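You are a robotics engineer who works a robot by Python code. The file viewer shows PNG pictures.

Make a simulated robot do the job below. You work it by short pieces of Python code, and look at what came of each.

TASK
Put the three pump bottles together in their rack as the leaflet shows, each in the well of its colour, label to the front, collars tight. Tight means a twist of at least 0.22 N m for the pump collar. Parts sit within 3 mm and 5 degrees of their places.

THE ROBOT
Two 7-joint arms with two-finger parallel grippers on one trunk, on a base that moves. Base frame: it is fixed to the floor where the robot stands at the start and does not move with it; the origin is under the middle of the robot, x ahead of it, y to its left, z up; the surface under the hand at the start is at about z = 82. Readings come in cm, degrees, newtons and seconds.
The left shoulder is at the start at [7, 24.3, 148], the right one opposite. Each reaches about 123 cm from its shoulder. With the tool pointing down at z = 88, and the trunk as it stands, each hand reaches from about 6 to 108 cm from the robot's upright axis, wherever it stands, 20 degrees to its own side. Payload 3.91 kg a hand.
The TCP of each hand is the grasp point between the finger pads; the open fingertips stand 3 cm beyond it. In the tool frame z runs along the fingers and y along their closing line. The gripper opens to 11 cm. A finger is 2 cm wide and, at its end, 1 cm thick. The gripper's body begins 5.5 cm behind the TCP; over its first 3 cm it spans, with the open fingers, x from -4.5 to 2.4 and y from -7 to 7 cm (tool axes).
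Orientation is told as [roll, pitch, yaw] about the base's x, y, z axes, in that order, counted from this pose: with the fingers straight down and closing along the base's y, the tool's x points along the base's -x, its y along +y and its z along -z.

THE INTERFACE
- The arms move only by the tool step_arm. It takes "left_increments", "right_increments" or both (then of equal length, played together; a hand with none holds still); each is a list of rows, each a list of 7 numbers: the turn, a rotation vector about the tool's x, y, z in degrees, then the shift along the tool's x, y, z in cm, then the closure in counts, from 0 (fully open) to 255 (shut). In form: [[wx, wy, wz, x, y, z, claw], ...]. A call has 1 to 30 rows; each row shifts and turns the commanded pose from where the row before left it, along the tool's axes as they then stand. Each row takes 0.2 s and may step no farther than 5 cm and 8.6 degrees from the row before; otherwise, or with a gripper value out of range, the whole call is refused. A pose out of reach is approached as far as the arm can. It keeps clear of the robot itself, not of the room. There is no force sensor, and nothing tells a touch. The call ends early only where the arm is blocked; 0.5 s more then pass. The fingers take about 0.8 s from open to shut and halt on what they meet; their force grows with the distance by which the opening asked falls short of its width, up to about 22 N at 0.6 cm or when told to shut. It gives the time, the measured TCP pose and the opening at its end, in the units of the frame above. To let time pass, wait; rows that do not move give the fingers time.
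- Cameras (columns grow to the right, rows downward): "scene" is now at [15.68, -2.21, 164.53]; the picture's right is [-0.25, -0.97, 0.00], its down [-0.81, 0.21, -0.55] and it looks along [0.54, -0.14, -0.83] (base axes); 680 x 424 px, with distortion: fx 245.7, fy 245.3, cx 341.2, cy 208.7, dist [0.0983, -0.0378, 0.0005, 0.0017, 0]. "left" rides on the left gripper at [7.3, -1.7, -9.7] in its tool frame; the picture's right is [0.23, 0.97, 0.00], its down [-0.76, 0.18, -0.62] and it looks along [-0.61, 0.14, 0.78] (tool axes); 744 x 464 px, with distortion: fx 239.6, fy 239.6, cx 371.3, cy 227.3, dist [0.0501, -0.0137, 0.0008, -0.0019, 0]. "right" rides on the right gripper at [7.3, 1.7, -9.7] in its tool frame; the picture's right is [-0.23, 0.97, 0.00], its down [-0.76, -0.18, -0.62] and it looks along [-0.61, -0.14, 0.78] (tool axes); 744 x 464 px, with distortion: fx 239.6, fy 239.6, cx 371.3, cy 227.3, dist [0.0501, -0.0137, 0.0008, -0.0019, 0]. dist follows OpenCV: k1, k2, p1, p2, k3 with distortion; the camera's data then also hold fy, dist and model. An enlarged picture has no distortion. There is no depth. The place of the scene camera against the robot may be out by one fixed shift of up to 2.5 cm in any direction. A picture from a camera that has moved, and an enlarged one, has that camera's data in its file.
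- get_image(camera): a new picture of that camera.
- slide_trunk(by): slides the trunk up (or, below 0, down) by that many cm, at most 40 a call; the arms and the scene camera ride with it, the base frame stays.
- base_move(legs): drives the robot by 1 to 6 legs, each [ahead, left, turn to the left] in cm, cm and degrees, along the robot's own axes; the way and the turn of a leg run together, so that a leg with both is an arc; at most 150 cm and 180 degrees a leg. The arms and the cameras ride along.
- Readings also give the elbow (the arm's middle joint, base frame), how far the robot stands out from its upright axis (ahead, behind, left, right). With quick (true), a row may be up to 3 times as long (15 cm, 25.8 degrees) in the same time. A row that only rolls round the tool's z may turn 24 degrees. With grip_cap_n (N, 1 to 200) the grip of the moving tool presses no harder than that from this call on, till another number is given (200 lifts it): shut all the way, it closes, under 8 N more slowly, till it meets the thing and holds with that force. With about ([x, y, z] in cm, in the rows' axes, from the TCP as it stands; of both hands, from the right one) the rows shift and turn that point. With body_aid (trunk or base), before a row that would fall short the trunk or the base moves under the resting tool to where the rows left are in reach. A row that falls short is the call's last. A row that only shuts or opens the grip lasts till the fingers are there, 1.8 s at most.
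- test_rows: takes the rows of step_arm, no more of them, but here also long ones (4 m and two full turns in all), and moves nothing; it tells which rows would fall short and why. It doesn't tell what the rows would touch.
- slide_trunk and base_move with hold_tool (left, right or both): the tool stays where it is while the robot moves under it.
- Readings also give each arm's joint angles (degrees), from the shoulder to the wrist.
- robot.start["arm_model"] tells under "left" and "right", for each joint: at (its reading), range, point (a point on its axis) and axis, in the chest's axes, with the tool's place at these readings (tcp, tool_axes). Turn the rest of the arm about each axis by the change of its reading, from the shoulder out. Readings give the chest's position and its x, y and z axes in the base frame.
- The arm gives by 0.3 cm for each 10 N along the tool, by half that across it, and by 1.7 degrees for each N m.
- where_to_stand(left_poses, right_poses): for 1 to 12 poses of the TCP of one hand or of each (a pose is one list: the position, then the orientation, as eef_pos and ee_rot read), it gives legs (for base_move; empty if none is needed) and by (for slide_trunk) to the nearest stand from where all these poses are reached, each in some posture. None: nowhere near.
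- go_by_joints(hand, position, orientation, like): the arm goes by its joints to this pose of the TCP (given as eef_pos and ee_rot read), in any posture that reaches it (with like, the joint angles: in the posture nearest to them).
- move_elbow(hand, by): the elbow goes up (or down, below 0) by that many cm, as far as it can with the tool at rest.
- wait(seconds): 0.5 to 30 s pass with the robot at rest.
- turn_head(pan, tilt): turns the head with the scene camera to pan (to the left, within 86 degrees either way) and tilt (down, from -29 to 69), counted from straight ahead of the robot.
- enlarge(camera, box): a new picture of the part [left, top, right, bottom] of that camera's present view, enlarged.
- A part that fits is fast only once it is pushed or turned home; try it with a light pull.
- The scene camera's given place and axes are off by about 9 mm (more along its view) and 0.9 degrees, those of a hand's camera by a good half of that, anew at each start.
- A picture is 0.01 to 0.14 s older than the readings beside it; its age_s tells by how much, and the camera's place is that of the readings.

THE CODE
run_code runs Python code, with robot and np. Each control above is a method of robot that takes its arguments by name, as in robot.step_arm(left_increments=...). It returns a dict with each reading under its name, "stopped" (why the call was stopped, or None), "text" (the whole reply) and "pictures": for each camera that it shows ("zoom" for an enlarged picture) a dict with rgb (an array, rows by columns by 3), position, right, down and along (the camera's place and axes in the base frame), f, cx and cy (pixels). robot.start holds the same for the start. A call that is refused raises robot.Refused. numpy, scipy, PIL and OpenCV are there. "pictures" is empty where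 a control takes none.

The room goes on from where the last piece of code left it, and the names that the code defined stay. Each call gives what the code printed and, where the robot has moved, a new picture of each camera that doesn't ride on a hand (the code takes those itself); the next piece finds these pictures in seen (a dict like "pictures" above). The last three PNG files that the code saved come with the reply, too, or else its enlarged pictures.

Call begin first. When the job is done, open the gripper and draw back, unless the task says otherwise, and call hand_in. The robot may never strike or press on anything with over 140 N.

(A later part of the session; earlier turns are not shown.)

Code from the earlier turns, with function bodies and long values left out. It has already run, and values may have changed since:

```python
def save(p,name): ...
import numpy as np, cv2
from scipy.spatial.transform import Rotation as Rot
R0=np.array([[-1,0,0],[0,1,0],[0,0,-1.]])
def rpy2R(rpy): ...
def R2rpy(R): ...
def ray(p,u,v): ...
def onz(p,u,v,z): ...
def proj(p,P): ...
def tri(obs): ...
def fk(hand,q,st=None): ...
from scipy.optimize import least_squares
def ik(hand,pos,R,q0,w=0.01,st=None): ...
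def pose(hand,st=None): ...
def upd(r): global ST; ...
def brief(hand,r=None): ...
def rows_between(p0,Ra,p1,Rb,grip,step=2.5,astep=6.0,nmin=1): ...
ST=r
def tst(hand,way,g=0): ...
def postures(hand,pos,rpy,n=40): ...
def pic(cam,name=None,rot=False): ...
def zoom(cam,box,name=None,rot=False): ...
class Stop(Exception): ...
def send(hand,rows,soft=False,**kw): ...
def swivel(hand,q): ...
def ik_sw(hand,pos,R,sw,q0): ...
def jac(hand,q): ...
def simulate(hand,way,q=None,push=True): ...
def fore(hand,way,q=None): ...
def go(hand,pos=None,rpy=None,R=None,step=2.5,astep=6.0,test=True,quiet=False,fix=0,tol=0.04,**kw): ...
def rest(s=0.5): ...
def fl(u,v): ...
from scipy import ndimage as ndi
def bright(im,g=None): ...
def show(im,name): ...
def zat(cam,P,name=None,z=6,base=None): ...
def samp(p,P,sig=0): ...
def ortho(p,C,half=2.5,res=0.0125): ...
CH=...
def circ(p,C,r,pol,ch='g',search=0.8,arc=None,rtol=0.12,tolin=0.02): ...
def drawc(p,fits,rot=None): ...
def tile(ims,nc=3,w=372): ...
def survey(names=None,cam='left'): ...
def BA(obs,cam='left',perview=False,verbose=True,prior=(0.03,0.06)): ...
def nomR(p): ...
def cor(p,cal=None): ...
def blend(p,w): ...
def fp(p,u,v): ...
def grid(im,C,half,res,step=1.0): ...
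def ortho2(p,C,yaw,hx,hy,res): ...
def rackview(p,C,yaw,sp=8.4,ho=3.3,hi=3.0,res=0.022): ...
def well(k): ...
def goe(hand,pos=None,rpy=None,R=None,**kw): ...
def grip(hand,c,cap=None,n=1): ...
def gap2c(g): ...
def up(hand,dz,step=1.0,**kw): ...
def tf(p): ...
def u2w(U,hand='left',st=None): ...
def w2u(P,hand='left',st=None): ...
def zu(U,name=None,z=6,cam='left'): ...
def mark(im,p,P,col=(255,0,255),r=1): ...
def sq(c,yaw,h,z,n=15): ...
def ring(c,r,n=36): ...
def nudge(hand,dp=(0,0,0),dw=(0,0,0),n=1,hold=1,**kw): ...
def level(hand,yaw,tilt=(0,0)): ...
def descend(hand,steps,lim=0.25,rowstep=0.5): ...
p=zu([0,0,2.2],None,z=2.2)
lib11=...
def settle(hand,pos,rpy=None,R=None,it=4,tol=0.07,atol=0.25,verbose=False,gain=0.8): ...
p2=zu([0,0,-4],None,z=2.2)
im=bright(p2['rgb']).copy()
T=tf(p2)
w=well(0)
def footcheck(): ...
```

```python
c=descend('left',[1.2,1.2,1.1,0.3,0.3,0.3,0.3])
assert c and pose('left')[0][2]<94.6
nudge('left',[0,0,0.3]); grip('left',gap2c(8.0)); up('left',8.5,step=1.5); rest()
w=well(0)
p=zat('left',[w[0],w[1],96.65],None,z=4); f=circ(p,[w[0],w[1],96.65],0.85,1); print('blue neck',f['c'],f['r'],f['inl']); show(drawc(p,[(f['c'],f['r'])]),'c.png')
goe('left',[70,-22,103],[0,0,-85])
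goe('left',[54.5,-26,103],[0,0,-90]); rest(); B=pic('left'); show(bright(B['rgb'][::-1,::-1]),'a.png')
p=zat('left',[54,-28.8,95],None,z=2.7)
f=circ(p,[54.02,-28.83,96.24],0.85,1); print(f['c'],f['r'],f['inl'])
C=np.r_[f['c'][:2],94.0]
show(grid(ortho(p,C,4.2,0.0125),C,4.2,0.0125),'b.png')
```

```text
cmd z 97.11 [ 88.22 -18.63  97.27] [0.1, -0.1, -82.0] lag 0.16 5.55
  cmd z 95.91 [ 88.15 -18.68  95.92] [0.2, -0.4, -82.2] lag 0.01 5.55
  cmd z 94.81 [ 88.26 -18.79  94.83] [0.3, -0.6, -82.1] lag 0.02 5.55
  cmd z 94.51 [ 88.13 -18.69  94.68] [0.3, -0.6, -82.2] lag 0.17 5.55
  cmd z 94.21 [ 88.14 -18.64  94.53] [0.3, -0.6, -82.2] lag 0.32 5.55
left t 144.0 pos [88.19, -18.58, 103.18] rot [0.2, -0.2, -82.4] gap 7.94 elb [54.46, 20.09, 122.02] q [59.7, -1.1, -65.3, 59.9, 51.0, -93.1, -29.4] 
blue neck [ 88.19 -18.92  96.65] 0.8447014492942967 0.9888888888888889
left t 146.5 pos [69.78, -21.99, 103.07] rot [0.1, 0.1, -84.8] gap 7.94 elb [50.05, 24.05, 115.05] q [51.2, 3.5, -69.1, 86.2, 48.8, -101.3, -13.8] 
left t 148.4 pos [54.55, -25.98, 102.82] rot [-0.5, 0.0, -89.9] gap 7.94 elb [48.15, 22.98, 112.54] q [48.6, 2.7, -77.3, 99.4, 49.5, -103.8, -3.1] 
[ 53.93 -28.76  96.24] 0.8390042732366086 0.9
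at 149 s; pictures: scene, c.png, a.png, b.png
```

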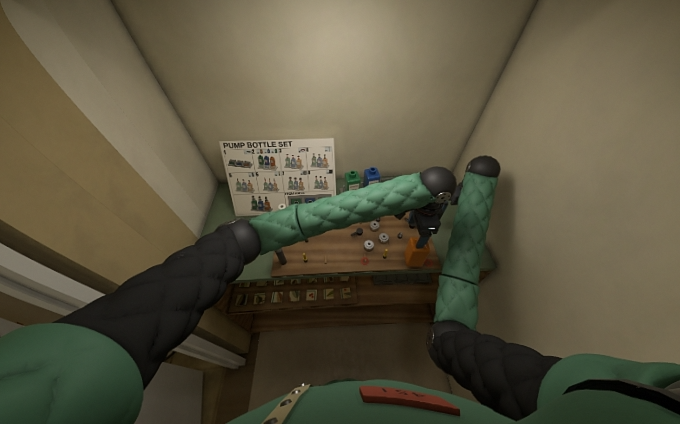

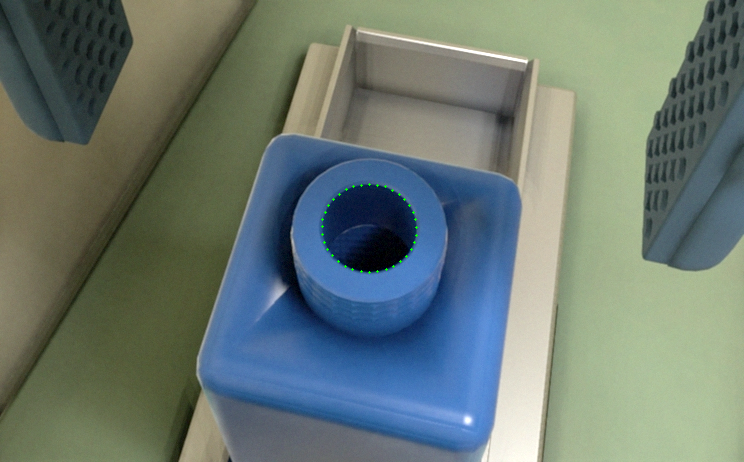

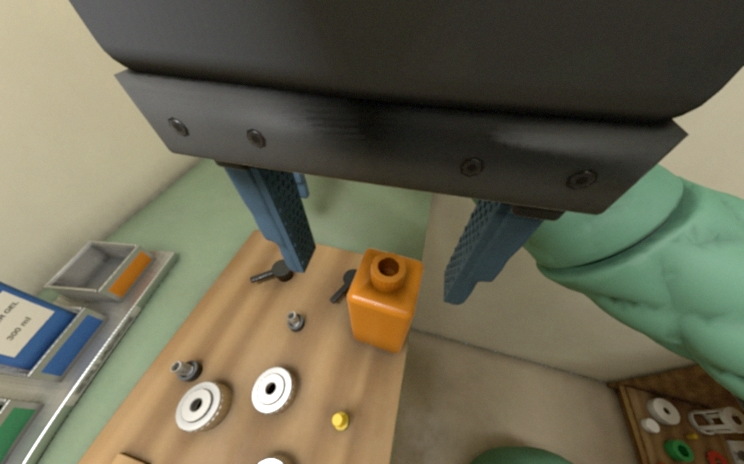

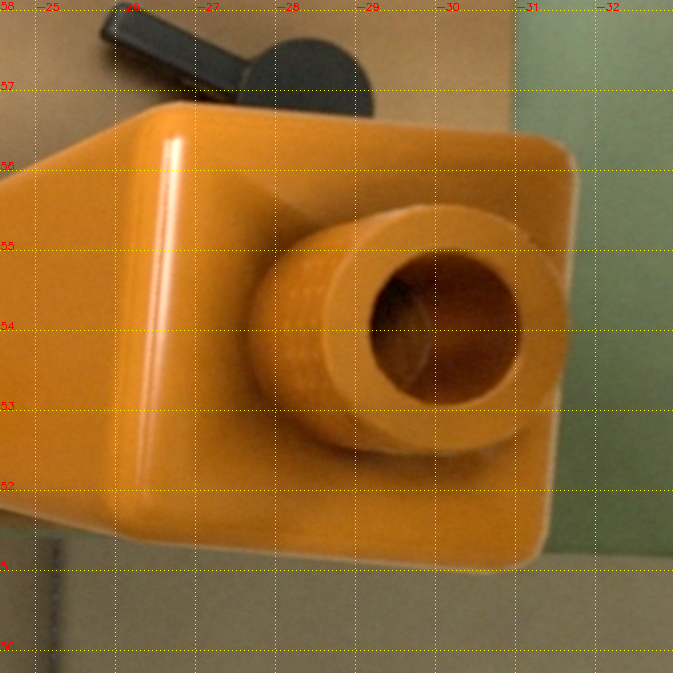

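```python
for uv in [(610,385),(660,460),(420,330),(520,357)]: print(onz(*fp(B,*uv),0))
q=ST['right_joint angles']
for pos,rpy in [((68,-47,93),(0,0,0)),((60,-46,93),(0,-20,0)),((52,-45,92),(0,-30,0)),((44,-45,88),(0,-30,0)),((40,-45,80),(0,-30,0)),((38,-45,70),(0,-30,0))]:
    for sw in(-5,10):
        q=ik_sw('right',np.array(pos,float),rpy2R(rpy),sw,q); print(pos,sw,fk('right',q)[2][3],q)
fore('right',[((60,-46,93),(0,-20,0)),((52,-45,92),(0,-30,0)),((44,-45,88),(0,-30,0))])
tst('right',[((60,-46,93),(0,-20,0)),((52,-45,92),(0,-30,0)),((44,-45,88),(0,-30,0))])
```

```text
[-35.87 -54.02   0.  ]
[-44.24 -33.56   0.  ]
[ 38.13 -57.5    0.  ]
[ -3.65 -56.33   0.  ]
(68, -47, 93) -5 [ 24.39 -27.75  96.73] [  15.29    1.88   22.7    97.17   -4.73 -112.    -24.18]
(68, -47, 93) 10 [ 21.33 -36.75  97.1 ] [  11.98   12.18   12.69   97.17    9.41 -111.52  -11.66]
(60, -46, 93) -5 [ 12.23 -23.25  93.98] [  2.21  -3.17  27.48 113.47   5.22 -96.23 -26.66]
(60, -46, 93) 10 [  8.02 -33.17  94.36] [ -2.52   7.93  18.74 113.47  13.93 -94.06 -13.82]
(52, -45, 92) -5 [  2.76 -18.09  94.23] [ -7.71  -8.92  32.09 122.06  12.6  -85.47 -32.  ]
(52, -45, 92) 10 [ -2.54 -28.14  94.59] [-13.61   2.24  23.62 122.06  17.58 -81.92 -18.84]
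(44, -45, 88) -5 [ -2.93 -12.89  95.87] [-13.82 -14.83  37.76 124.12  16.13 -81.05 -39.96]
(44, -45, 88) 10 [ -9.39 -22.4   96.18] [-20.89  -4.15  28.66 124.12  19.73 -76.82 -26.7 ]
(40, -45, 80) -5 [-5.06 -9.78 97.13] [-16.24 -18.43  41.59 117.79  19.12 -72.49 -47.65]
(40, -45, 80) 10 [-11.93 -18.47  97.38] [-23.78  -8.49  31.3  117.79  21.62 -67.85 -34.42]
(38, -45, 70) -5 [-4.83 -9.25 97.23] [-15.9  -19.16  44.35 106.48  22.18 -62.63 -54.83]
(38, -45, 70) 10 [-11.53 -17.02  97.43] [-23.34 -10.12  32.88 106.48  24.01 -57.72 -41.65]
((44, -45, 88), (0, -30, 0)) elbow end [ 1.63 -7.6  96.7 ] ymax -7.6 ymin -27.4 q [ -8.74 -21.    44.85 125.4   13.94 -84.2  -48.51]
[((60, -46, 93), (0, -20, 0)), ((52, -45, 92), (0, -30, 0)), ((44, -45, 88), (0, -30, 0))] 7 -> every row is in reach
at 149 s; pictures: scene
```

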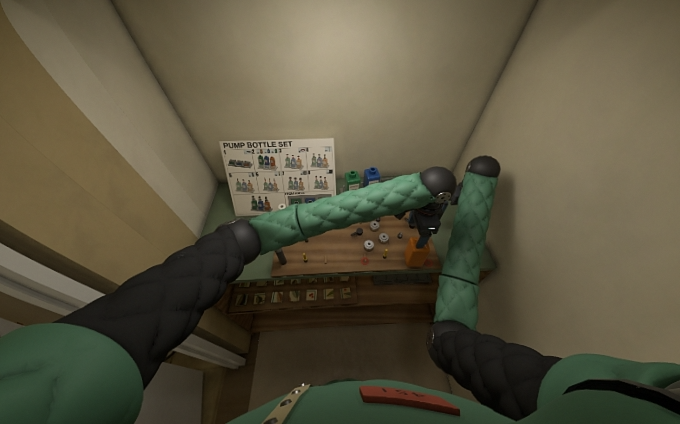

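```python
for pos,rpy in [((62,-47,93),(0,-15,0)),((55,-47,93),(0,-28,0)),((48,-47,91),(0,-30,0)),((43,-47,88),(0,-30,0))]:
    go('right',pos,rpy,step=2); print(ST['stands out'])
```

```text
right t 150.0 pos [62.1, -46.96, 93.22] rot [-0.3, -15.2, 0.1] gap 11.0 elb [15.67, -23.65, 94.47] q [5.7, -2.6, 28.1, 111.0, 2.2, -101.0, -27.8] 
[64.9, 27.0, 31.7, 54.1]
right t 151.9 pos [55.18, -47.24, 92.75] rot [0.4, -27.5, -0.2] gap 11.0 elb [6.75, -20.04, 94.06] q [-3.7, -6.6, 33.1, 119.8, 12.0, -89.7, -31.8] 
[60.7, 27.0, 31.7, 54.2]
right t 153.1 pos [47.79, -46.73, 90.92] rot [-0.4, -30.2, 0.2] gap 11.0 elb [-1.26, -18.04, 94.68] q [-12.2, -8.8, 35.0, 124.1, 17.1, -83.7, -34.1] 
[60.5, 27.0, 31.7, 53.8]
right t 154.7 pos [42.97, -47.16, 87.88] rot [0.1, -30.3, -0.2] gap 11.0 elb [-10.94, -23.8, 96.85] q [-22.6, -2.2, 30.4, 124.3, 23.3, -75.9, -26.9] 
[60.5, 27.0, 31.7, 54.2]
at 155 s; pictures: scene
```

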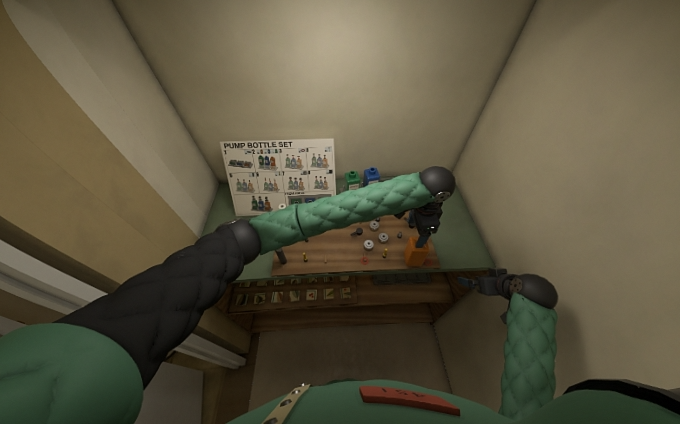

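```python
goe('left',[53.97,-28.8,100],[0,0,-95.4]); goe('left',[53.97,-28.8,94],[0,0,-95.4],step=1.5)
print(settle('left',[53.97,-28.8,94],[0,0,-95.4],it=1))
p=zu([0,0,2.2],None,z=2.2); im=bright(p['rgb']).copy(); mark(im,tf(p),sq([0,0],0,2.75,0)); mark(im,tf(p),ring([0,0,2.25],0.85)); show(im[::-1,::-1],'b.png')
f=circ(tf(zu([0,0,2.2],None,z=4)),[0,0,2.25],1.38,1,search=0.4); print(f['c'],f['r'],f['inl'])
print(grip('left',255)); rest(); brief('left')
goe('left',[53.97,-28.8,96],[0,0,-95.4],step=0.8); rest()
p2=zu([0,0,-4],None,z=2.2); im=bright(p2['rgb']).copy(); T=tf(p2)
mark(im,T,sq([0,0],0,2.775,82.8-93.8)); mark(im,T,ring([0,0,2.25],0.85)); show(im[::-1,::-1],'a.png')
```

```text
left t 155.5 pos [54.14, -28.89, 100.16] rot [0.3, -0.1, -95.3] gap 7.94 elb [48.05, 20.85, 112.72] q [48.6, 0.3, -80.0, 95.1, 48.3, -100.3, -8.4] 
left t 156.8 pos [53.94, -28.71, 93.89] rot [0.2, -0.1, -95.3] gap 7.94 elb [46.28, 21.06, 110.84] q [46.1, 0.5, -82.3, 91.1, 45.5, -95.7, -10.3] 
(array([ 0.14,  0.25, -0.2 ]), array([-0.04, -0.4 , -0.1 ]))
[-0.23  0.06  2.25] 1.2916449253517333 0.7555555555555555
5.52
left t 160.1 pos [53.86, -29.05, 94.16] rot [-0.4, 0.1, -95.3] gap 5.52 elb [46.42, 20.83, 110.94] q [46.2, 0.3, -82.1, 90.8, 46.0, -96.0, -10.4] 
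left t 161.3 pos [54.01, -28.62, 96.04] rot [0.2, 0.1, -95.8] gap 5.52 elb [47.25, 21.09, 111.67] q [47.5, 0.7, -82.1, 92.6, 46.9, -97.0, -9.8]
at 162 s; pictures: scene, b.png, a.png
```

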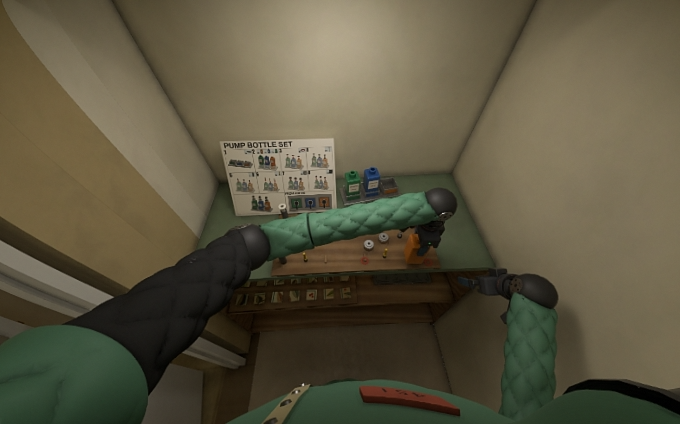

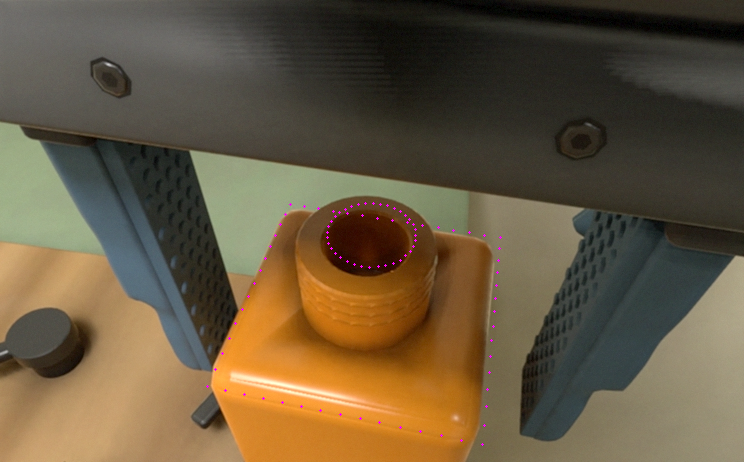

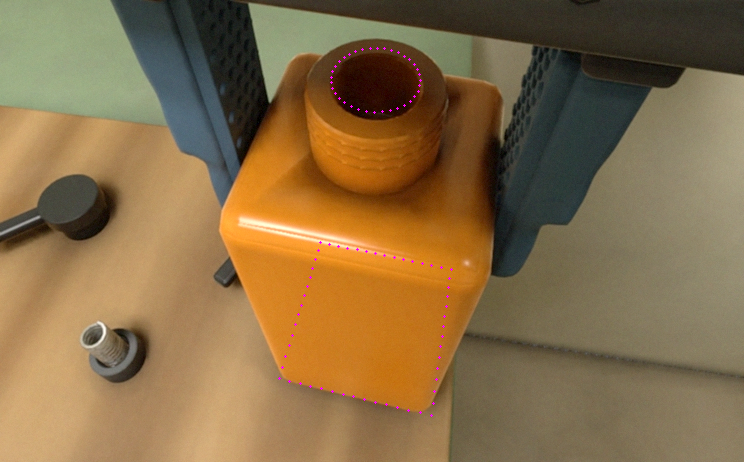

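```python
goe('left',[54,-28.8,102],[0,0,-95.4],step=1.5)
goe('left',[66,-28,102],[0,0,-30])
goe('left',[74,-28,102],[0,0,40])
goe('left',[78,-28,102],[0,0,97.8])
w=well(-1)
goe('left',[w[0],w[1]-0.3,101.5],[0,0,97.8])
goe('left',[w[0],w[1],98.7],[0,0,97.8],step=1); rest()
footcheck(); zat('scene',[88,-22,92],'b.png',z=5)
```

```text
left t 163.1 pos [54.06, -28.75, 101.86] rot [-0.4, -0.3, -95.3] gap 5.52 elb [48.66, 20.87, 113.33] q [49.4, 0.2, -79.2, 96.1, 49.9, -101.6, -7.8] 
left t 165.7 pos [66.07, -28.02, 102.1] rot [0.4, -0.5, -29.8] gap 5.52 elb [45.9, 17.48, 110.92] q [44.7, -3.8, -64.7, 84.0, 38.9, -105.1, 39.6] 
left t 168.5 pos [73.83, -27.95, 101.94] rot [0.2, 0.4, 39.8] gap 5.52 elb [44.83, 12.14, 111.08] q [43.2, -9.7, -53.0, 72.7, 29.7, -105.7, 96.3] 
left t 170.9 pos [78.19, -28.04, 101.9] rot [-0.4, -0.1, 98.1] gap 5.52 elb [45.01, 9.43, 112.3] q [43.7, -13.2, -47.1, 65.9, 23.4, -104.2, 148.3] 
left t 172.4 pos [89.26, -27.26, 101.58] rot [0.1, -0.1, 97.5] gap 5.52 elb [49.72, 5.26, 121.35] q [55.0, -17.8, -43.6, 41.8, 26.0, -93.7, 139.3] 
left t 173.6 pos [89.12, -27.04, 98.57] rot [0.2, 0.4, 98.0] gap 5.52 elb [49.64, 5.05, 120.57] q [54.3, -18.2, -43.3, 39.3, 25.4, -90.8, 138.9] 
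left t 174.1 pos [89.12, -27.0, 98.57] rot [0.3, 0.4, 98.0] gap 5.52 elb [49.64, 5.05, 120.57] q [54.3, -18.2, -43.3, 39.2, 25.4, -90.8, 138.9]
at 174 s; pictures: scene, a.png, b.png
```

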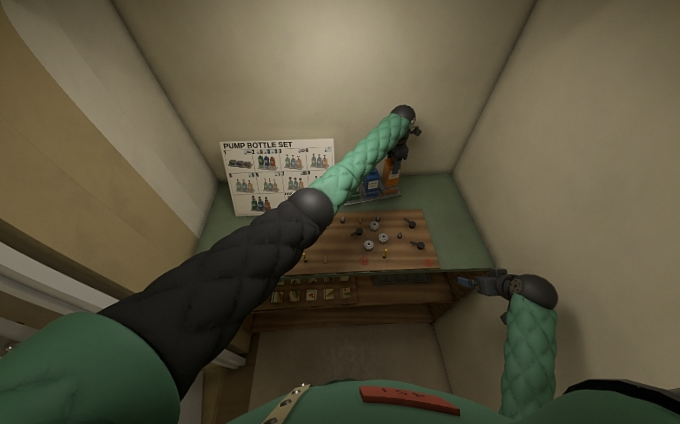

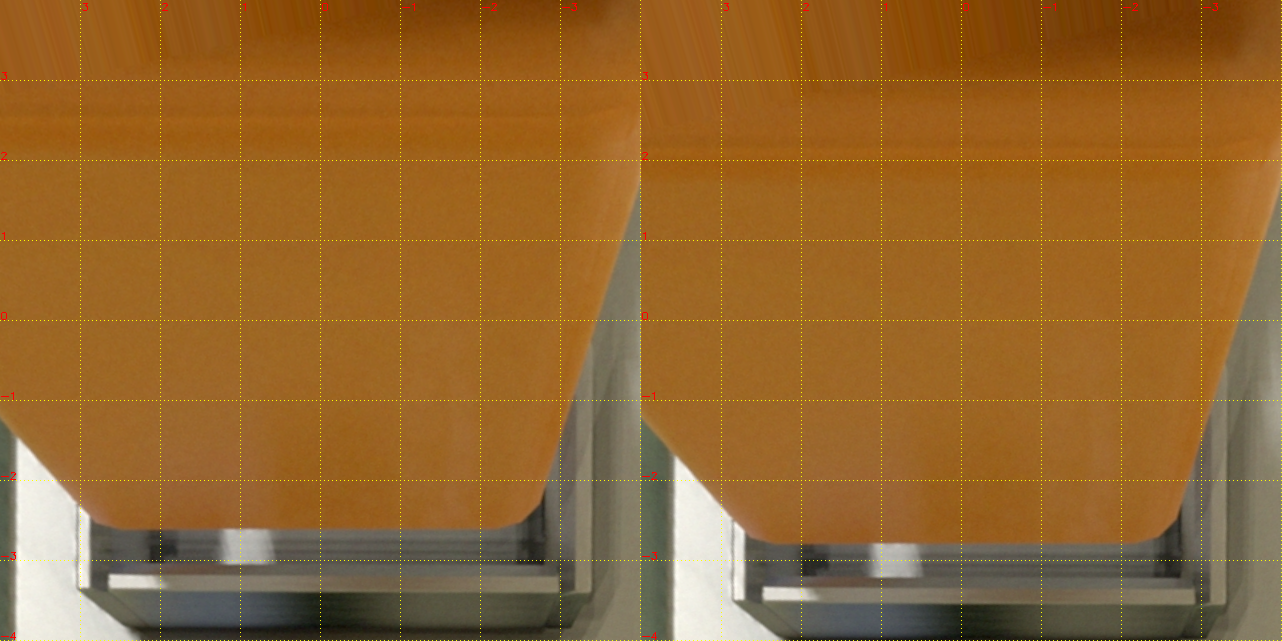

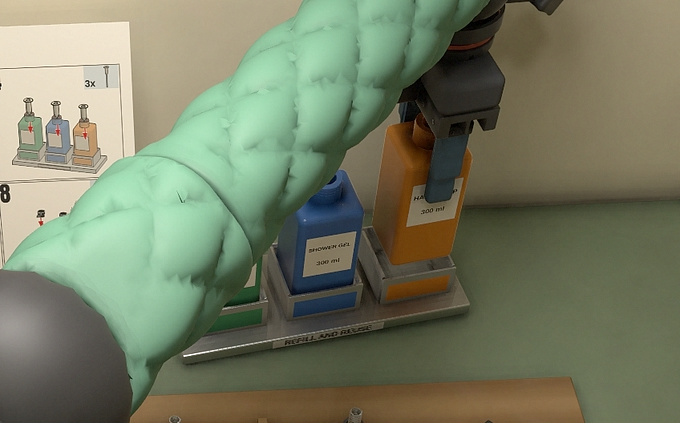

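```python
def nudgeu(hand,du,dwu=(0,0,0),**kw):
    p,R=pose(hand);return nudge(hand,R@R0@np.array(du,float),R@R0@np.array(dwu,float),**kw)
nudgeu('left',[-0.11,-0.19,-0.3]); rest(); footcheck()
c=descend('left',[1.2,1.2,1.0,0.3,0.3,0.3,0.3],lim=0.3)
print(c)
zat('scene',[88,-22,92],'b.png',z=5)
```

```text
left t 175.2 pos [89.34, -27.13, 98.42] rot [0.3, 0.4, 98.0] gap 5.52 elb [49.57, 4.52, 120.97] q [54.6, -18.5, -43.2, 38.0, 25.4, -90.2, 138.6] 
  cmd z 97.22 [ 89.4  -27.14  97.22] [0.3, 0.3, 98.0] lag 0.00 5.52
  cmd z 96.02 [ 89.45 -27.1   96.07] [0.2, 0.0, 97.9] lag 0.05 5.52
  cmd z 95.02 [ 89.38 -27.01  94.98] [0.5, 0.1, 97.8] lag -0.04 5.52
  cmd z 94.72 [ 89.45 -27.07  94.76] [0.5, 0.1, 97.8] lag 0.04 5.52
  cmd z 94.42 [ 89.38 -27.1   94.49] [0.1, 0.0, 97.9] lag 0.07 5.52
  cmd z 94.12 [ 89.38 -27.12  94.48] [0.1, -0.1, 97.8] lag 0.36 5.52
True
at 180 s; pictures: scene, a.png, b.png
```

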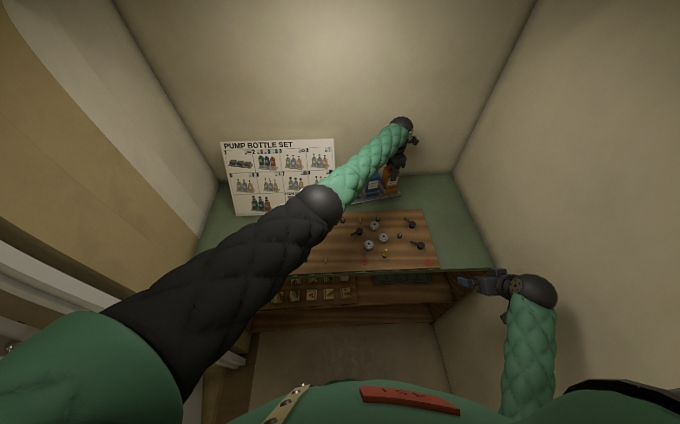

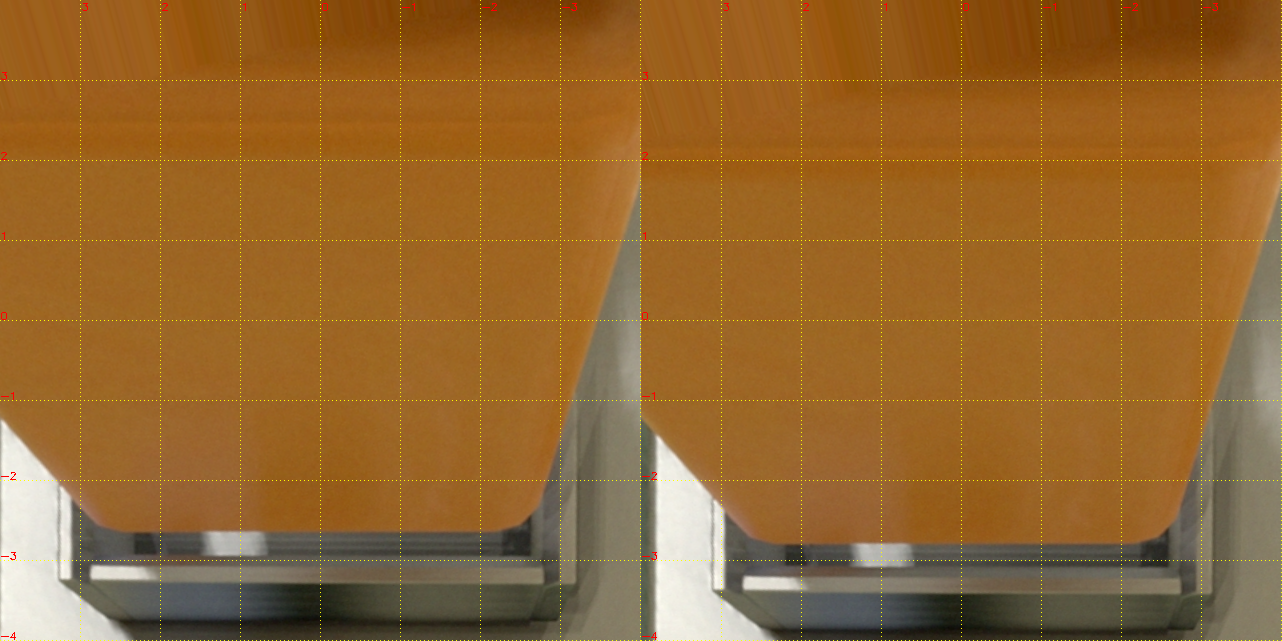

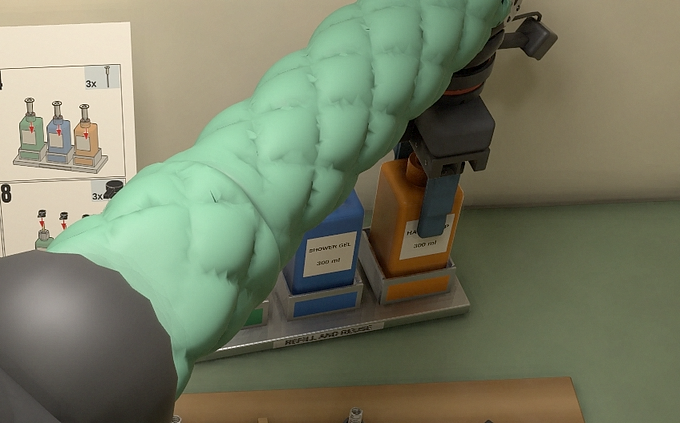

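```python
nudge('left',[0,0,0.35]); grip('left',gap2c(8.0)); up('left',8.5,step=1.5)
NOBS={k:[] for k in(1,0,-1)}
def necks(z=96.65):
    rest();B=pic('left');out=[]
    for k in(1,0,-1):
        C=np.r_[well(k),z];p=zat('left',C,None,z=5,base=B)
        if p is None: continue
        f=circ(p,C,0.845,1,search=0.5,rtol=0.04)
        if f['inl']>0.6: NOBS[k].append((cor(p),*f['uv'])); out.append((k,np.round(f['c'][:2],2).tolist(),round(f['r'],3),round(f['inl'],2)))
    print(out);return B
necks()
goe('left',[86,-21,103],[0,0,50]); necks()
goe('left',[85,-19,103],[0,0,7.8]); B=necks(); show(bright(B['rgb'][::-1,::-1]),'a.png')
goe('left',[85,-18,103],[0,0,-45]); necks()
for k in NOBS: 
    if len(NOBS[k])>1: print(k,*tri(NOBS[k]))
```

```text
left t 183.5 pos [89.36, -27.23, 103.01] rot [0.4, 0.2, 97.7] gap 7.94 elb [50.43, 5.29, 121.17] q [55.3, -17.7, -42.8, 42.9, 26.0, -95.0, 139.5] 
[(0, [88.2, -18.98], np.float64(0.838), np.float64(1.0)), (-1, [89.33, -27.33], np.float64(0.84), np.float64(1.0))]
left t 186.0 pos [85.92, -20.99, 103.01] rot [0.0, -0.1, 50.3] gap 7.94 elb [49.84, 14.74, 116.59] q [51.5, -7.0, -50.8, 60.6, 34.3, -99.9, 98.1] 
[(1, [86.99, -10.62], np.float64(0.838), np.float64(1.0)), (0, [88.13, -18.89], np.float64(0.845), np.float64(0.8)), (-1, [89.27, -27.24], np.float64(0.841), np.float64(1.0))]
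left t 188.4 pos [84.91, -19.01, 102.95] rot [-0.4, 0.0, 7.7] gap 7.94 elb [51.74, 19.06, 117.7] q [53.6, -2.1, -57.6, 64.8, 42.5, -98.2, 59.8] 
[(0, [88.13, -18.87], np.float64(0.842), np.float64(1.0)), (-1, [89.28, -27.21], np.float64(0.841), np.float64(0.68))]
left t 191.2 pos [85.03, -18.1, 102.96] rot [0.1, 0.4, -45.2] gap 7.94 elb [53.63, 21.39, 120.68] q [57.9, 0.8, -65.8, 65.1, 50.8, -95.1, 10.3] 
[(1, [87.0, -10.64], np.float64(0.842), np.float64(0.98)), (0, [88.13, -18.88], np.float64(0.842), np.float64(0.97)), (-1, [89.28, -27.23], np.float64(0.838), np.float64(1.0))]
1 [ 86.98 -10.65  96.68] [0. 0.]
0 [ 88.17 -18.88  96.58] [0.03 0.03 0.02 0.03]
-1 [ 89.32 -27.26  96.57] [0.03 0.03 0.03 0.03]
at 192 s; pictures: scene, a.png
```

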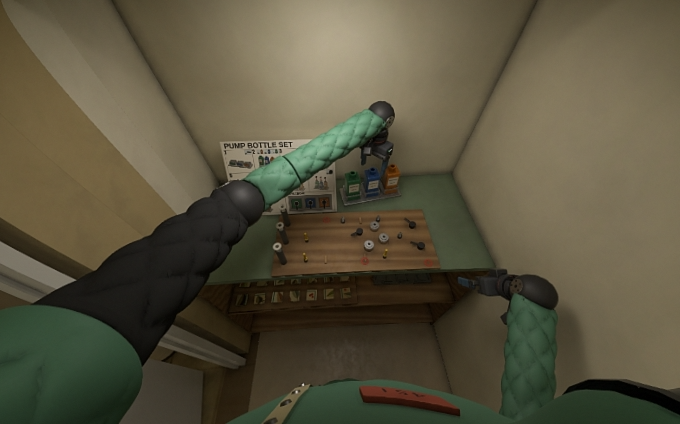

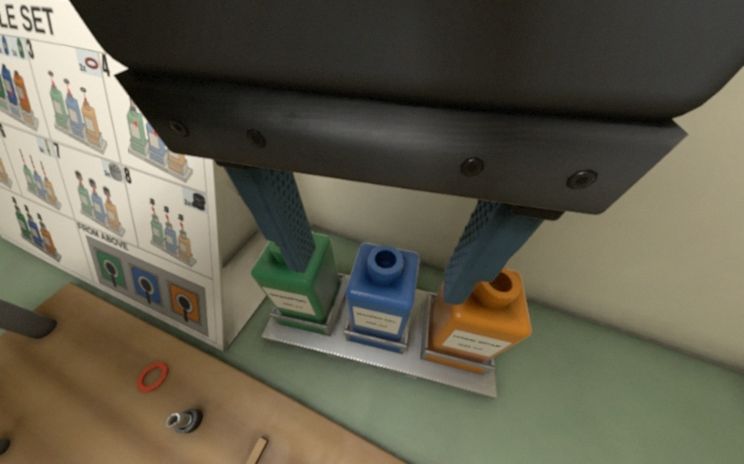

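```python
NECK={1:np.array([87.0,-10.63,96.62]),0:np.array([88.15,-18.89,96.62]),-1:np.array([89.3,-27.25,96.62])}
goe('left',[70,-28,100],[0,0,-30])
goe('left',[53,-34.3,94],[0,0,-60]); grip('left',gap2c(3.6)); rest(); B=pic('left')
p=zu([0,0,-2],None,z=4); im=bright(p['rgb']).copy(); T=tf(p); g=ST['left_finger_gap']/2; print(g)
for s in(-1,1):
    mark(im,T,np.array([[x,s*g,-3] for x in np.linspace(-1,1,11)])); mark(im,T,np.array([[x,s*g,z] for x in(-1,1) for z in np.linspace(-3,0,13)]),(255,255,0))
show(im[::-1,::-1],'a.png')
p=zat('left',[52.4,-34.3,83.08],None); f=circ(p,[52.4,-34.3,83.08],1.35,-1,'red'); f2=circ(p,f['c'],0.95,1,'red',search=0.15); print(f['c'],f['r'],f['inl'],f2['c'],f2['r'],f2['inl'])
show(drawc(p,[(f['c'],f['r']),(f2['c'],f2['r'])]),'b.png')
zat('scene',[53,-34.3,92],'c.png',z=6)
```

```text
left t 193.7 pos [69.88, -28.07, 100.14] rot [-0.1, -0.5, -30.0] gap 7.94 elb [48.7, 17.95, 114.12] q [49.6, -3.2, -68.8, 77.6, 44.5, -98.7, 38.9] 
left t 195.9 pos [53.09, -34.11, 93.83] rot [0.0, 0.0, -59.9] gap 7.94 elb [45.0, 15.55, 110.06] q [44.7, -5.3, -81.3, 85.4, 43.4, -96.4, 24.5] 
1.765
[ 52.44 -34.06  83.08] 1.3546039730306396 1.0 [ 52.44 -34.06  83.08] 0.8388925758912366 1.0
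at 197 s; pictures: scene, a.png, b.png, c.png
```

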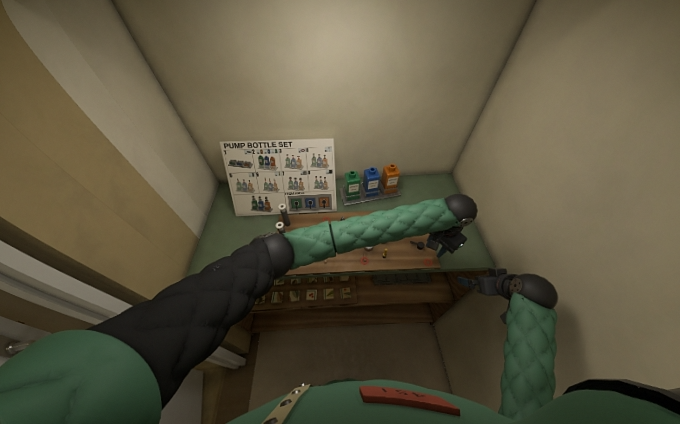

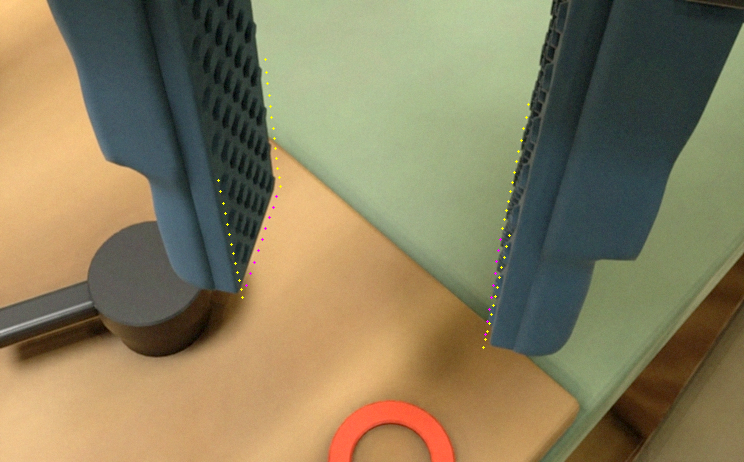

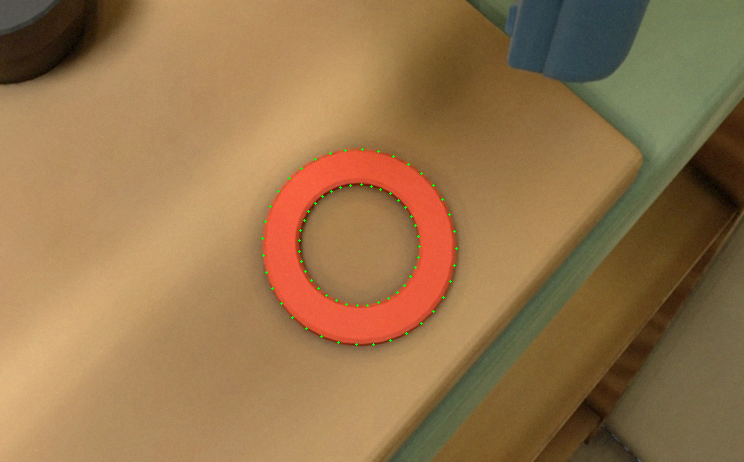

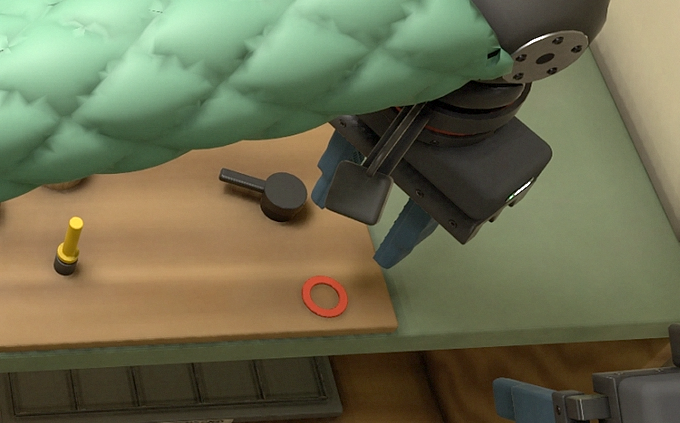

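```python
G=np.array([52.44,-34.06,83.08])
goe('left',[G[0],G[1],87.2],[0,0,-60],step=1.5); print(settle('left',[G[0],G[1],87.0],[0,0,-60],it=2))
def gask_u(zw,name='a.png',r=1.35):
    z=zw-pose('left')[0][2]; p=zu([0,0,z],None,z=6); T=tf(p); f=circ(T,[0,0,z],r,-1,'red',search=0.6,rtol=0.04)
    show(drawc(T,[(f['c'],f['r'])]),name); print('gasket in hand frame',f['c'],'r %.3f inl %.2f'%(f['r'],f['inl'])); return f
f=gask_u(83.08)
descend('left',[0.6,0.3,0.2,0.2,0.2],lim=0.2); rest(); brief('left'); f=gask_u(83.08,'b.png')
```

```text
left t 198.6 pos [52.62, -34.18, 87.25] rot [0.1, -0.4, -60.3] gap 3.53 elb [43.2, 15.38, 108.64] q [42.4, -5.4, -84.1, 80.5, 41.2, -90.5, 22.6] 
(array([-0.01,  0.02, -0.03]), array([-0.27,  0.07, -0.1 ]))
gasket in hand frame [ 0.08 -0.01 -3.95] r 1.359 inl 1.00
  cmd z 86.43 [ 52.47 -33.89  86.46] [-0.2, -0.1, -59.7] lag 0.03 3.53
  cmd z 86.13 [ 52.6  -34.    86.14] [-0.2, -0.1, -59.7] lag 0.01 3.53
  cmd z 85.93 [ 52.48 -34.05  85.89] [-0.2, -0.1, -59.7] lag -0.04 3.53
  cmd z 85.73 [ 52.47 -34.05  85.88] [0.1, -0.1, -59.8] lag 0.15 3.53
  cmd z 85.53 [ 52.47 -34.05  85.88] [0.1, 0.0, -59.8] lag 0.35 3.53
left t 205.4 pos [52.47, -34.06, 85.88] rot [0.1, 0.0, -59.8] gap 3.53 elb [42.97, 15.4, 108.42] q [41.7, -5.6, -84.2, 79.2, 40.7, -89.7, 22.5] 
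gasket in hand frame [-0.04 -0.01 -2.8 ] r 1.347 inl 1.00
at 205 s; pictures: scene, a.png, b.png
```

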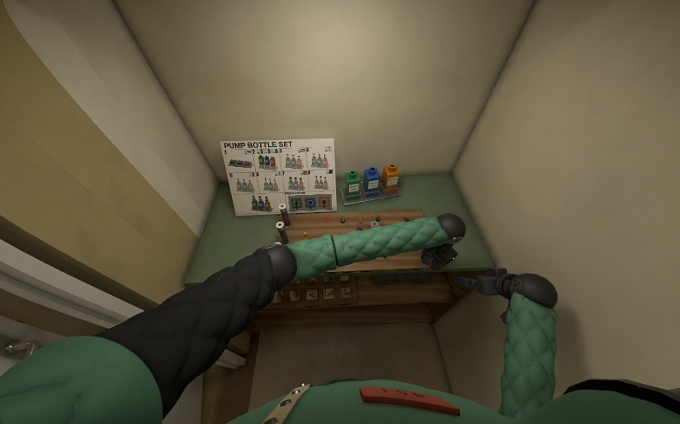

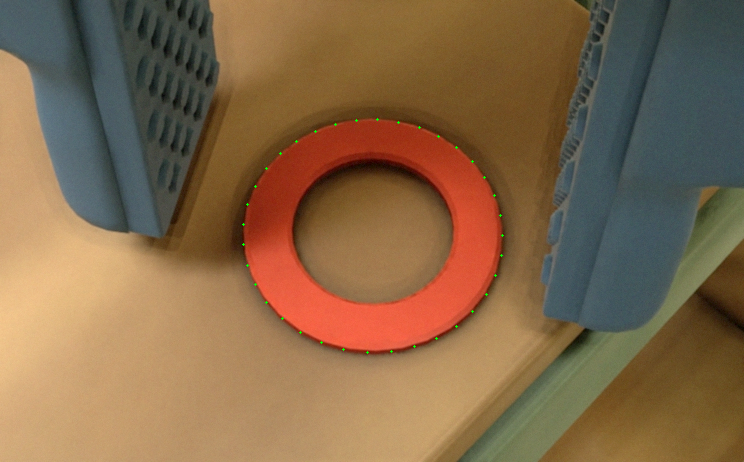

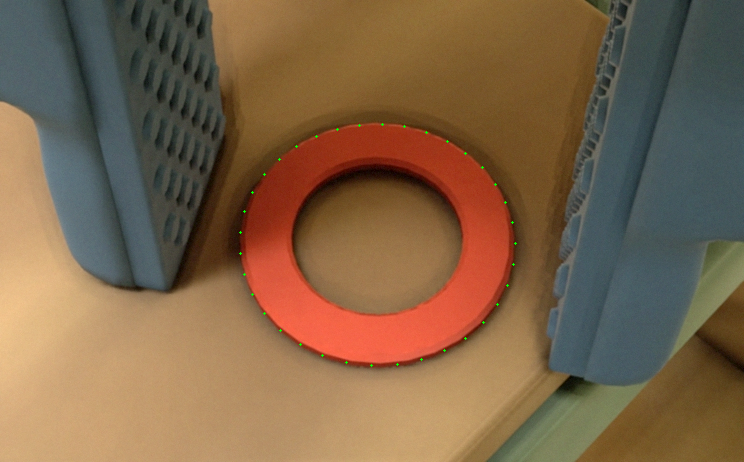

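```python
nudge('left',[0,0,0.33]); brief('left')
print(grip('left',255,cap=6)); rest(); brief('left'); f=gask_u(83.08,'a.png')
up('left',2,step=0.5); rest(); brief('left')
p=zu([0,0,-2.8],None,z=6); T=tf(p); f=circ(T,[0,0,-2.8],1.35,-1,'red',search=0.6,rtol=0.04); print(f['c'],f['r'],f['inl']); show(drawc(T,[(f['c'],f['r'])]),'b.png')
```

```text
left t 205.9 pos [52.49, -34.06, 85.88] rot [0.0, 0.0, -59.7] gap 3.52 elb [42.94, 15.58, 108.12] q [41.7, -5.5, -84.2, 79.5, 40.7, -89.8, 22.6] 
2.44
left t 207.8 pos [52.53, -34.01, 85.88] rot [0.0, 0.3, -59.8] gap 2.44 elb [43.09, 15.42, 108.53] q [41.8, -5.5, -84.2, 79.4, 40.8, -89.9, 22.5] 
gasket in hand frame [-0.01 -0.01 -2.8 ] r 1.353 inl 0.80
left t 208.9 pos [52.45, -34.11, 87.91] rot [0.0, 0.3, -59.7] gap 2.44 elb [43.46, 15.62, 108.77] q [42.3, -5.4, -83.5, 81.1, 41.2, -91.7, 23.1] 
left t 209.4 pos [52.45, -34.13, 87.92] rot [0.0, 0.3, -59.7] gap 2.44 elb [43.46, 15.62, 108.77] q [42.3, -5.4, -83.5, 81.1, 41.2, -91.7, 23.1] 
[-0.01 -0.02 -2.8 ] 1.3558343661583243 0.8
at 209 s; pictures: scene, a.png, b.png
```

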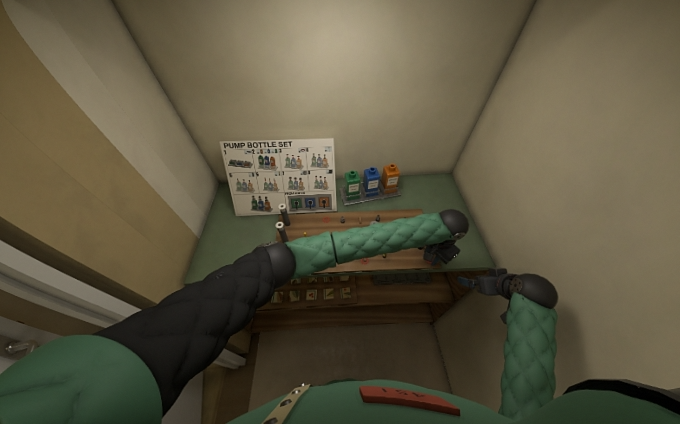

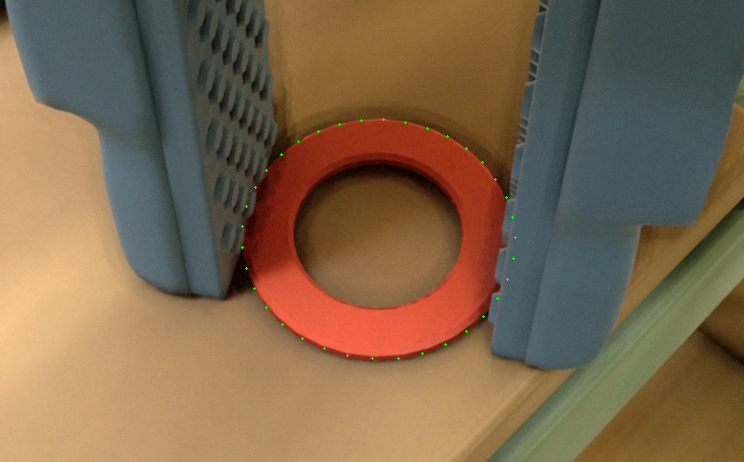

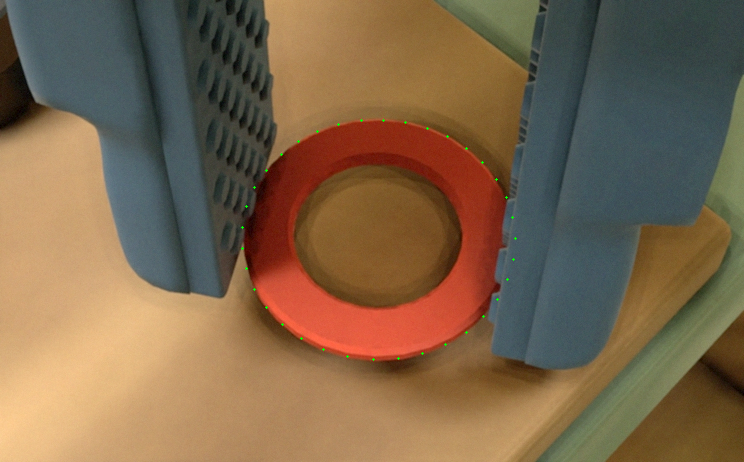

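```python
YW=-20
goe('left',[55,-33,96],[0,0,-55],step=2)
goe('left',[75,-28,103],[0,0,YW])
N=NECK[-1]
goe('left',[N[0],N[1],103],[0,0,YW]); rest()
def neck_u(k,name='a.png',zw=96.62,r=0.845,pol=1,arc=None,search=0.5):
    U=w2u(np.r_[NECK[k][:2],zw]); p=zu(U,None,z=5); T=tf(p); f=circ(T,U,r,pol,search=search,rtol=0.03,arc=arc)
    show(drawc(T,[(f['c'],f['r'])]),name); print('neck in hand frame',f['c'],'pred',U,'r %.3f inl %.2f'%(f['r'],f['inl'])); return f
f=neck_u(-1)
goe('left',[N[0],N[1],100.3],[0,0,YW],step=0.8); rest(); brief('left')
f=neck_u(-1,'b.png',r=1.38,pol=-1,arc=(110,250),search=0.3)
```

```text
left t 211.0 pos [54.95, -32.83, 96.02] rot [0.0, -0.5, -55.1] gap 2.44 elb [45.52, 16.85, 110.8] q [45.4, -4.2, -79.1, 86.7, 43.8, -97.8, 27.8] 
left t 213.3 pos [74.94, -28.16, 102.92] rot [0.0, 0.0, -19.9] gap 2.44 elb [50.25, 15.91, 116.38] q [52.2, -5.4, -65.0, 71.7, 44.4, -99.8, 44.1] 
left t 215.0 pos [89.48, -27.18, 102.94] rot [0.1, 0.2, -20.0] gap 2.44 elb [53.68, 9.19, 124.59] q [61.3, -13.0, -60.9, 43.2, 45.5, -90.7, 28.3] 
neck in hand frame [-0.02 -0.19 -6.3 ] pred [-0.11 -0.14 -6.3 ] r 0.837 inl 0.68
left t 216.6 pos [89.28, -27.27, 100.36] rot [0.1, 0.1, -20.0] gap 2.44 elb [53.08, 7.8, 124.44] q [60.8, -13.9, -62.3, 40.1, 45.8, -87.7, 27.6] 
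left t 217.1 pos [89.28, -27.26, 100.35] rot [0.1, 0.1, -20.0] gap 2.44 elb [52.75, 8.02, 124.52] q [60.8, -13.9, -62.3, 40.1, 45.8, -87.7, 27.6] 
neck in hand frame [-0.31 -0.01 -3.73] pred [ 0.02  0.01 -3.73] r 1.333 inl 0.74
at 217 s; pictures: scene, a.png, b.png
```

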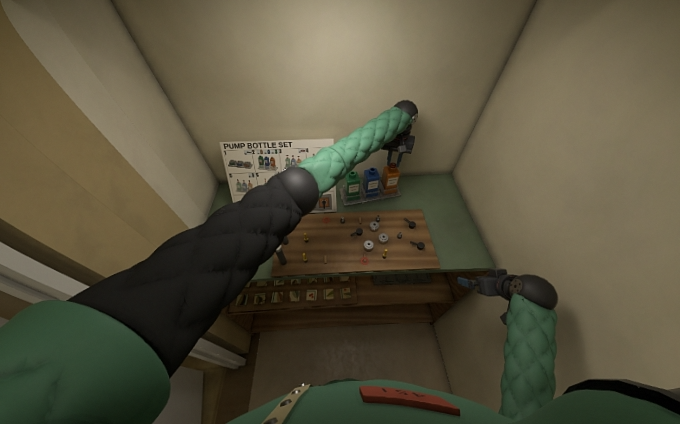

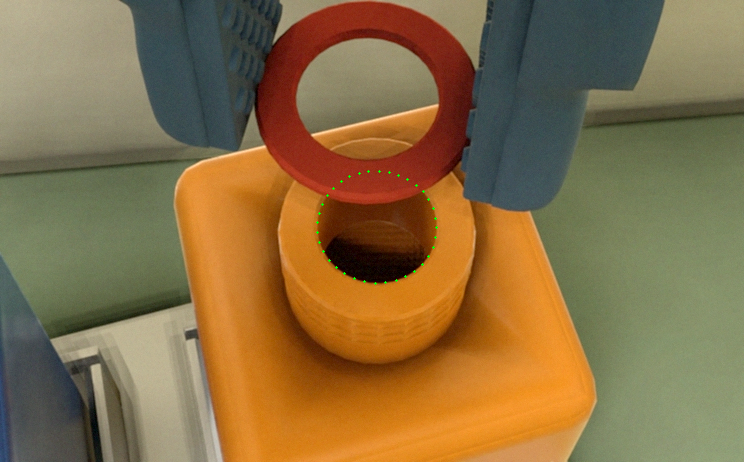

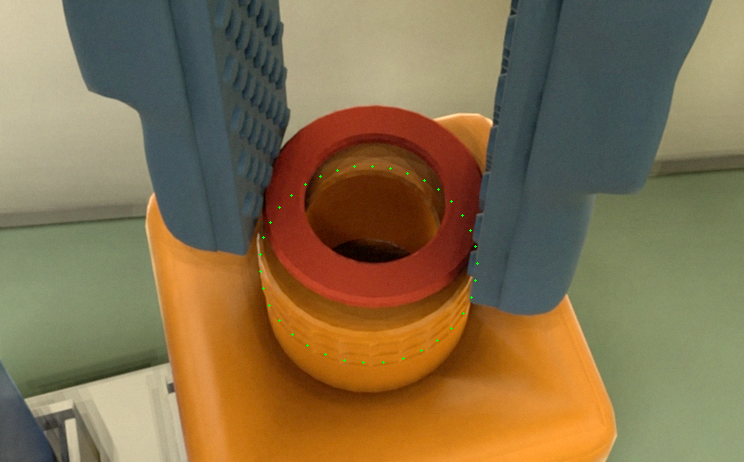

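```python
lib12=r'''
def circf(p,C,r,pol,ch='g',arcs=((0,360),),w0=0.15,tolin=0.02):
    """fixed radius fit over arcs; pol=0: any edge"""
    p=cor(p);C=np.array(C,float);f=CH[ch]
    a=np.radians(np.concatenate([np.arange(a0,a1,3) for a0,a1 in arcs]));e=np.stack([np.cos(a),np.sin(a),0*a],1)
    for w in [w0,0.08,0.05]:
        t=np.arange(-w-0.04,w+0.04,0.004)
        prof=f(samp(p,C+e[:,None,:]*(r+t)[None,:,None],1.0))
        g=ndi.gaussian_filter1d(prof,2.5,axis=1,order=1);g=abs(g) if pol==0 else pol*g;g[:,abs(t)>w]=-9
        k=g.argmax(1);mag=g.max(1);pts=(C+e*(r+t[k])[:,None])[:,:2];ok=(mag>0.25*np.percentile(mag,70))&(abs(t[k])<w-0.006)
        if ok.sum()<6: return dict(c=C,r=r,inl=0,rms=9,pts=pts)
        s=least_squares(lambda x:np.hypot(*(pts[ok]-x).T)-r,C[:2],loss='cauchy',f_scale=0.015);C=np.r_[s.x,C[2]]
    d=np.hypot(*(pts-C[:2]).T)-r;inl=ok&(abs(d)<tolin)
    return dict(c=C,r=r,inl=inl.mean(),rms=np.sqrt((d[inl]**2).mean()) if inl.any() else 9,pts=pts,uv=proj(p,C)[0])
def meas_u(Pw,r,pol,ch='g',arcs=((0,360),),name='a.png',w0=0.15,z=6,extra=(),pr=True):
    U=w2u(Pw);p=zu(U,None,z=z);T=tf(p);f=circf(T,U,r,pol,ch,arcs,w0)
    f['im']=drawc(T,[(f['c'],r)]+list(extra));f['T']=T
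    if name: show(f['im'],name)
    if pr: print('in hand frame',f['c'],'pred',U,'inl %.2f'%f['inl'])
    return f
'''
open('lib12.py','w').write(lib12); exec(lib12)
f=meas_u(N,0.843,1,arcs=((-55,55),),name='a.png')
descend('left',[0.4,0.2,0.15,0.15],lim=0.12); rest(); brief('left')
f=meas_u(N,0.843,1,arcs=((-55,55),),name='b.png')
```

```text
in hand frame [ 0.13  0.08 -3.73] pred [ 0.02  0.01 -3.73] inl 0.89
  cmd z 99.95 [ 89.42 -27.21 100.04] [0.1, 0.1, -20.0] lag 0.09 2.44
  cmd z 99.75 [ 89.36 -27.3   99.76] [0.1, 0.1, -20.0] lag 0.01 2.44
  cmd z 99.60 [ 89.18 -27.35  99.7 ] [0.1, 0.1, -20.0] lag 0.10 2.44
  cmd z 99.45 [ 89.18 -27.36  99.69] [0.3, -0.1, -20.0] lag 0.24 2.44
left t 220.7 pos [89.18, -27.36, 99.69] rot [0.3, 0.0, -20.0] gap 2.44 elb [52.67, 7.83, 124.27] q [60.7, -14.4, -62.4, 38.8, 45.5, -87.0, 27.1] 
in hand frame [ 0.19  0.03 -3.07] pred [ 0.08  0.13 -3.07] inl 0.81
at 221 s; pictures: scene, a.png, b.png
```

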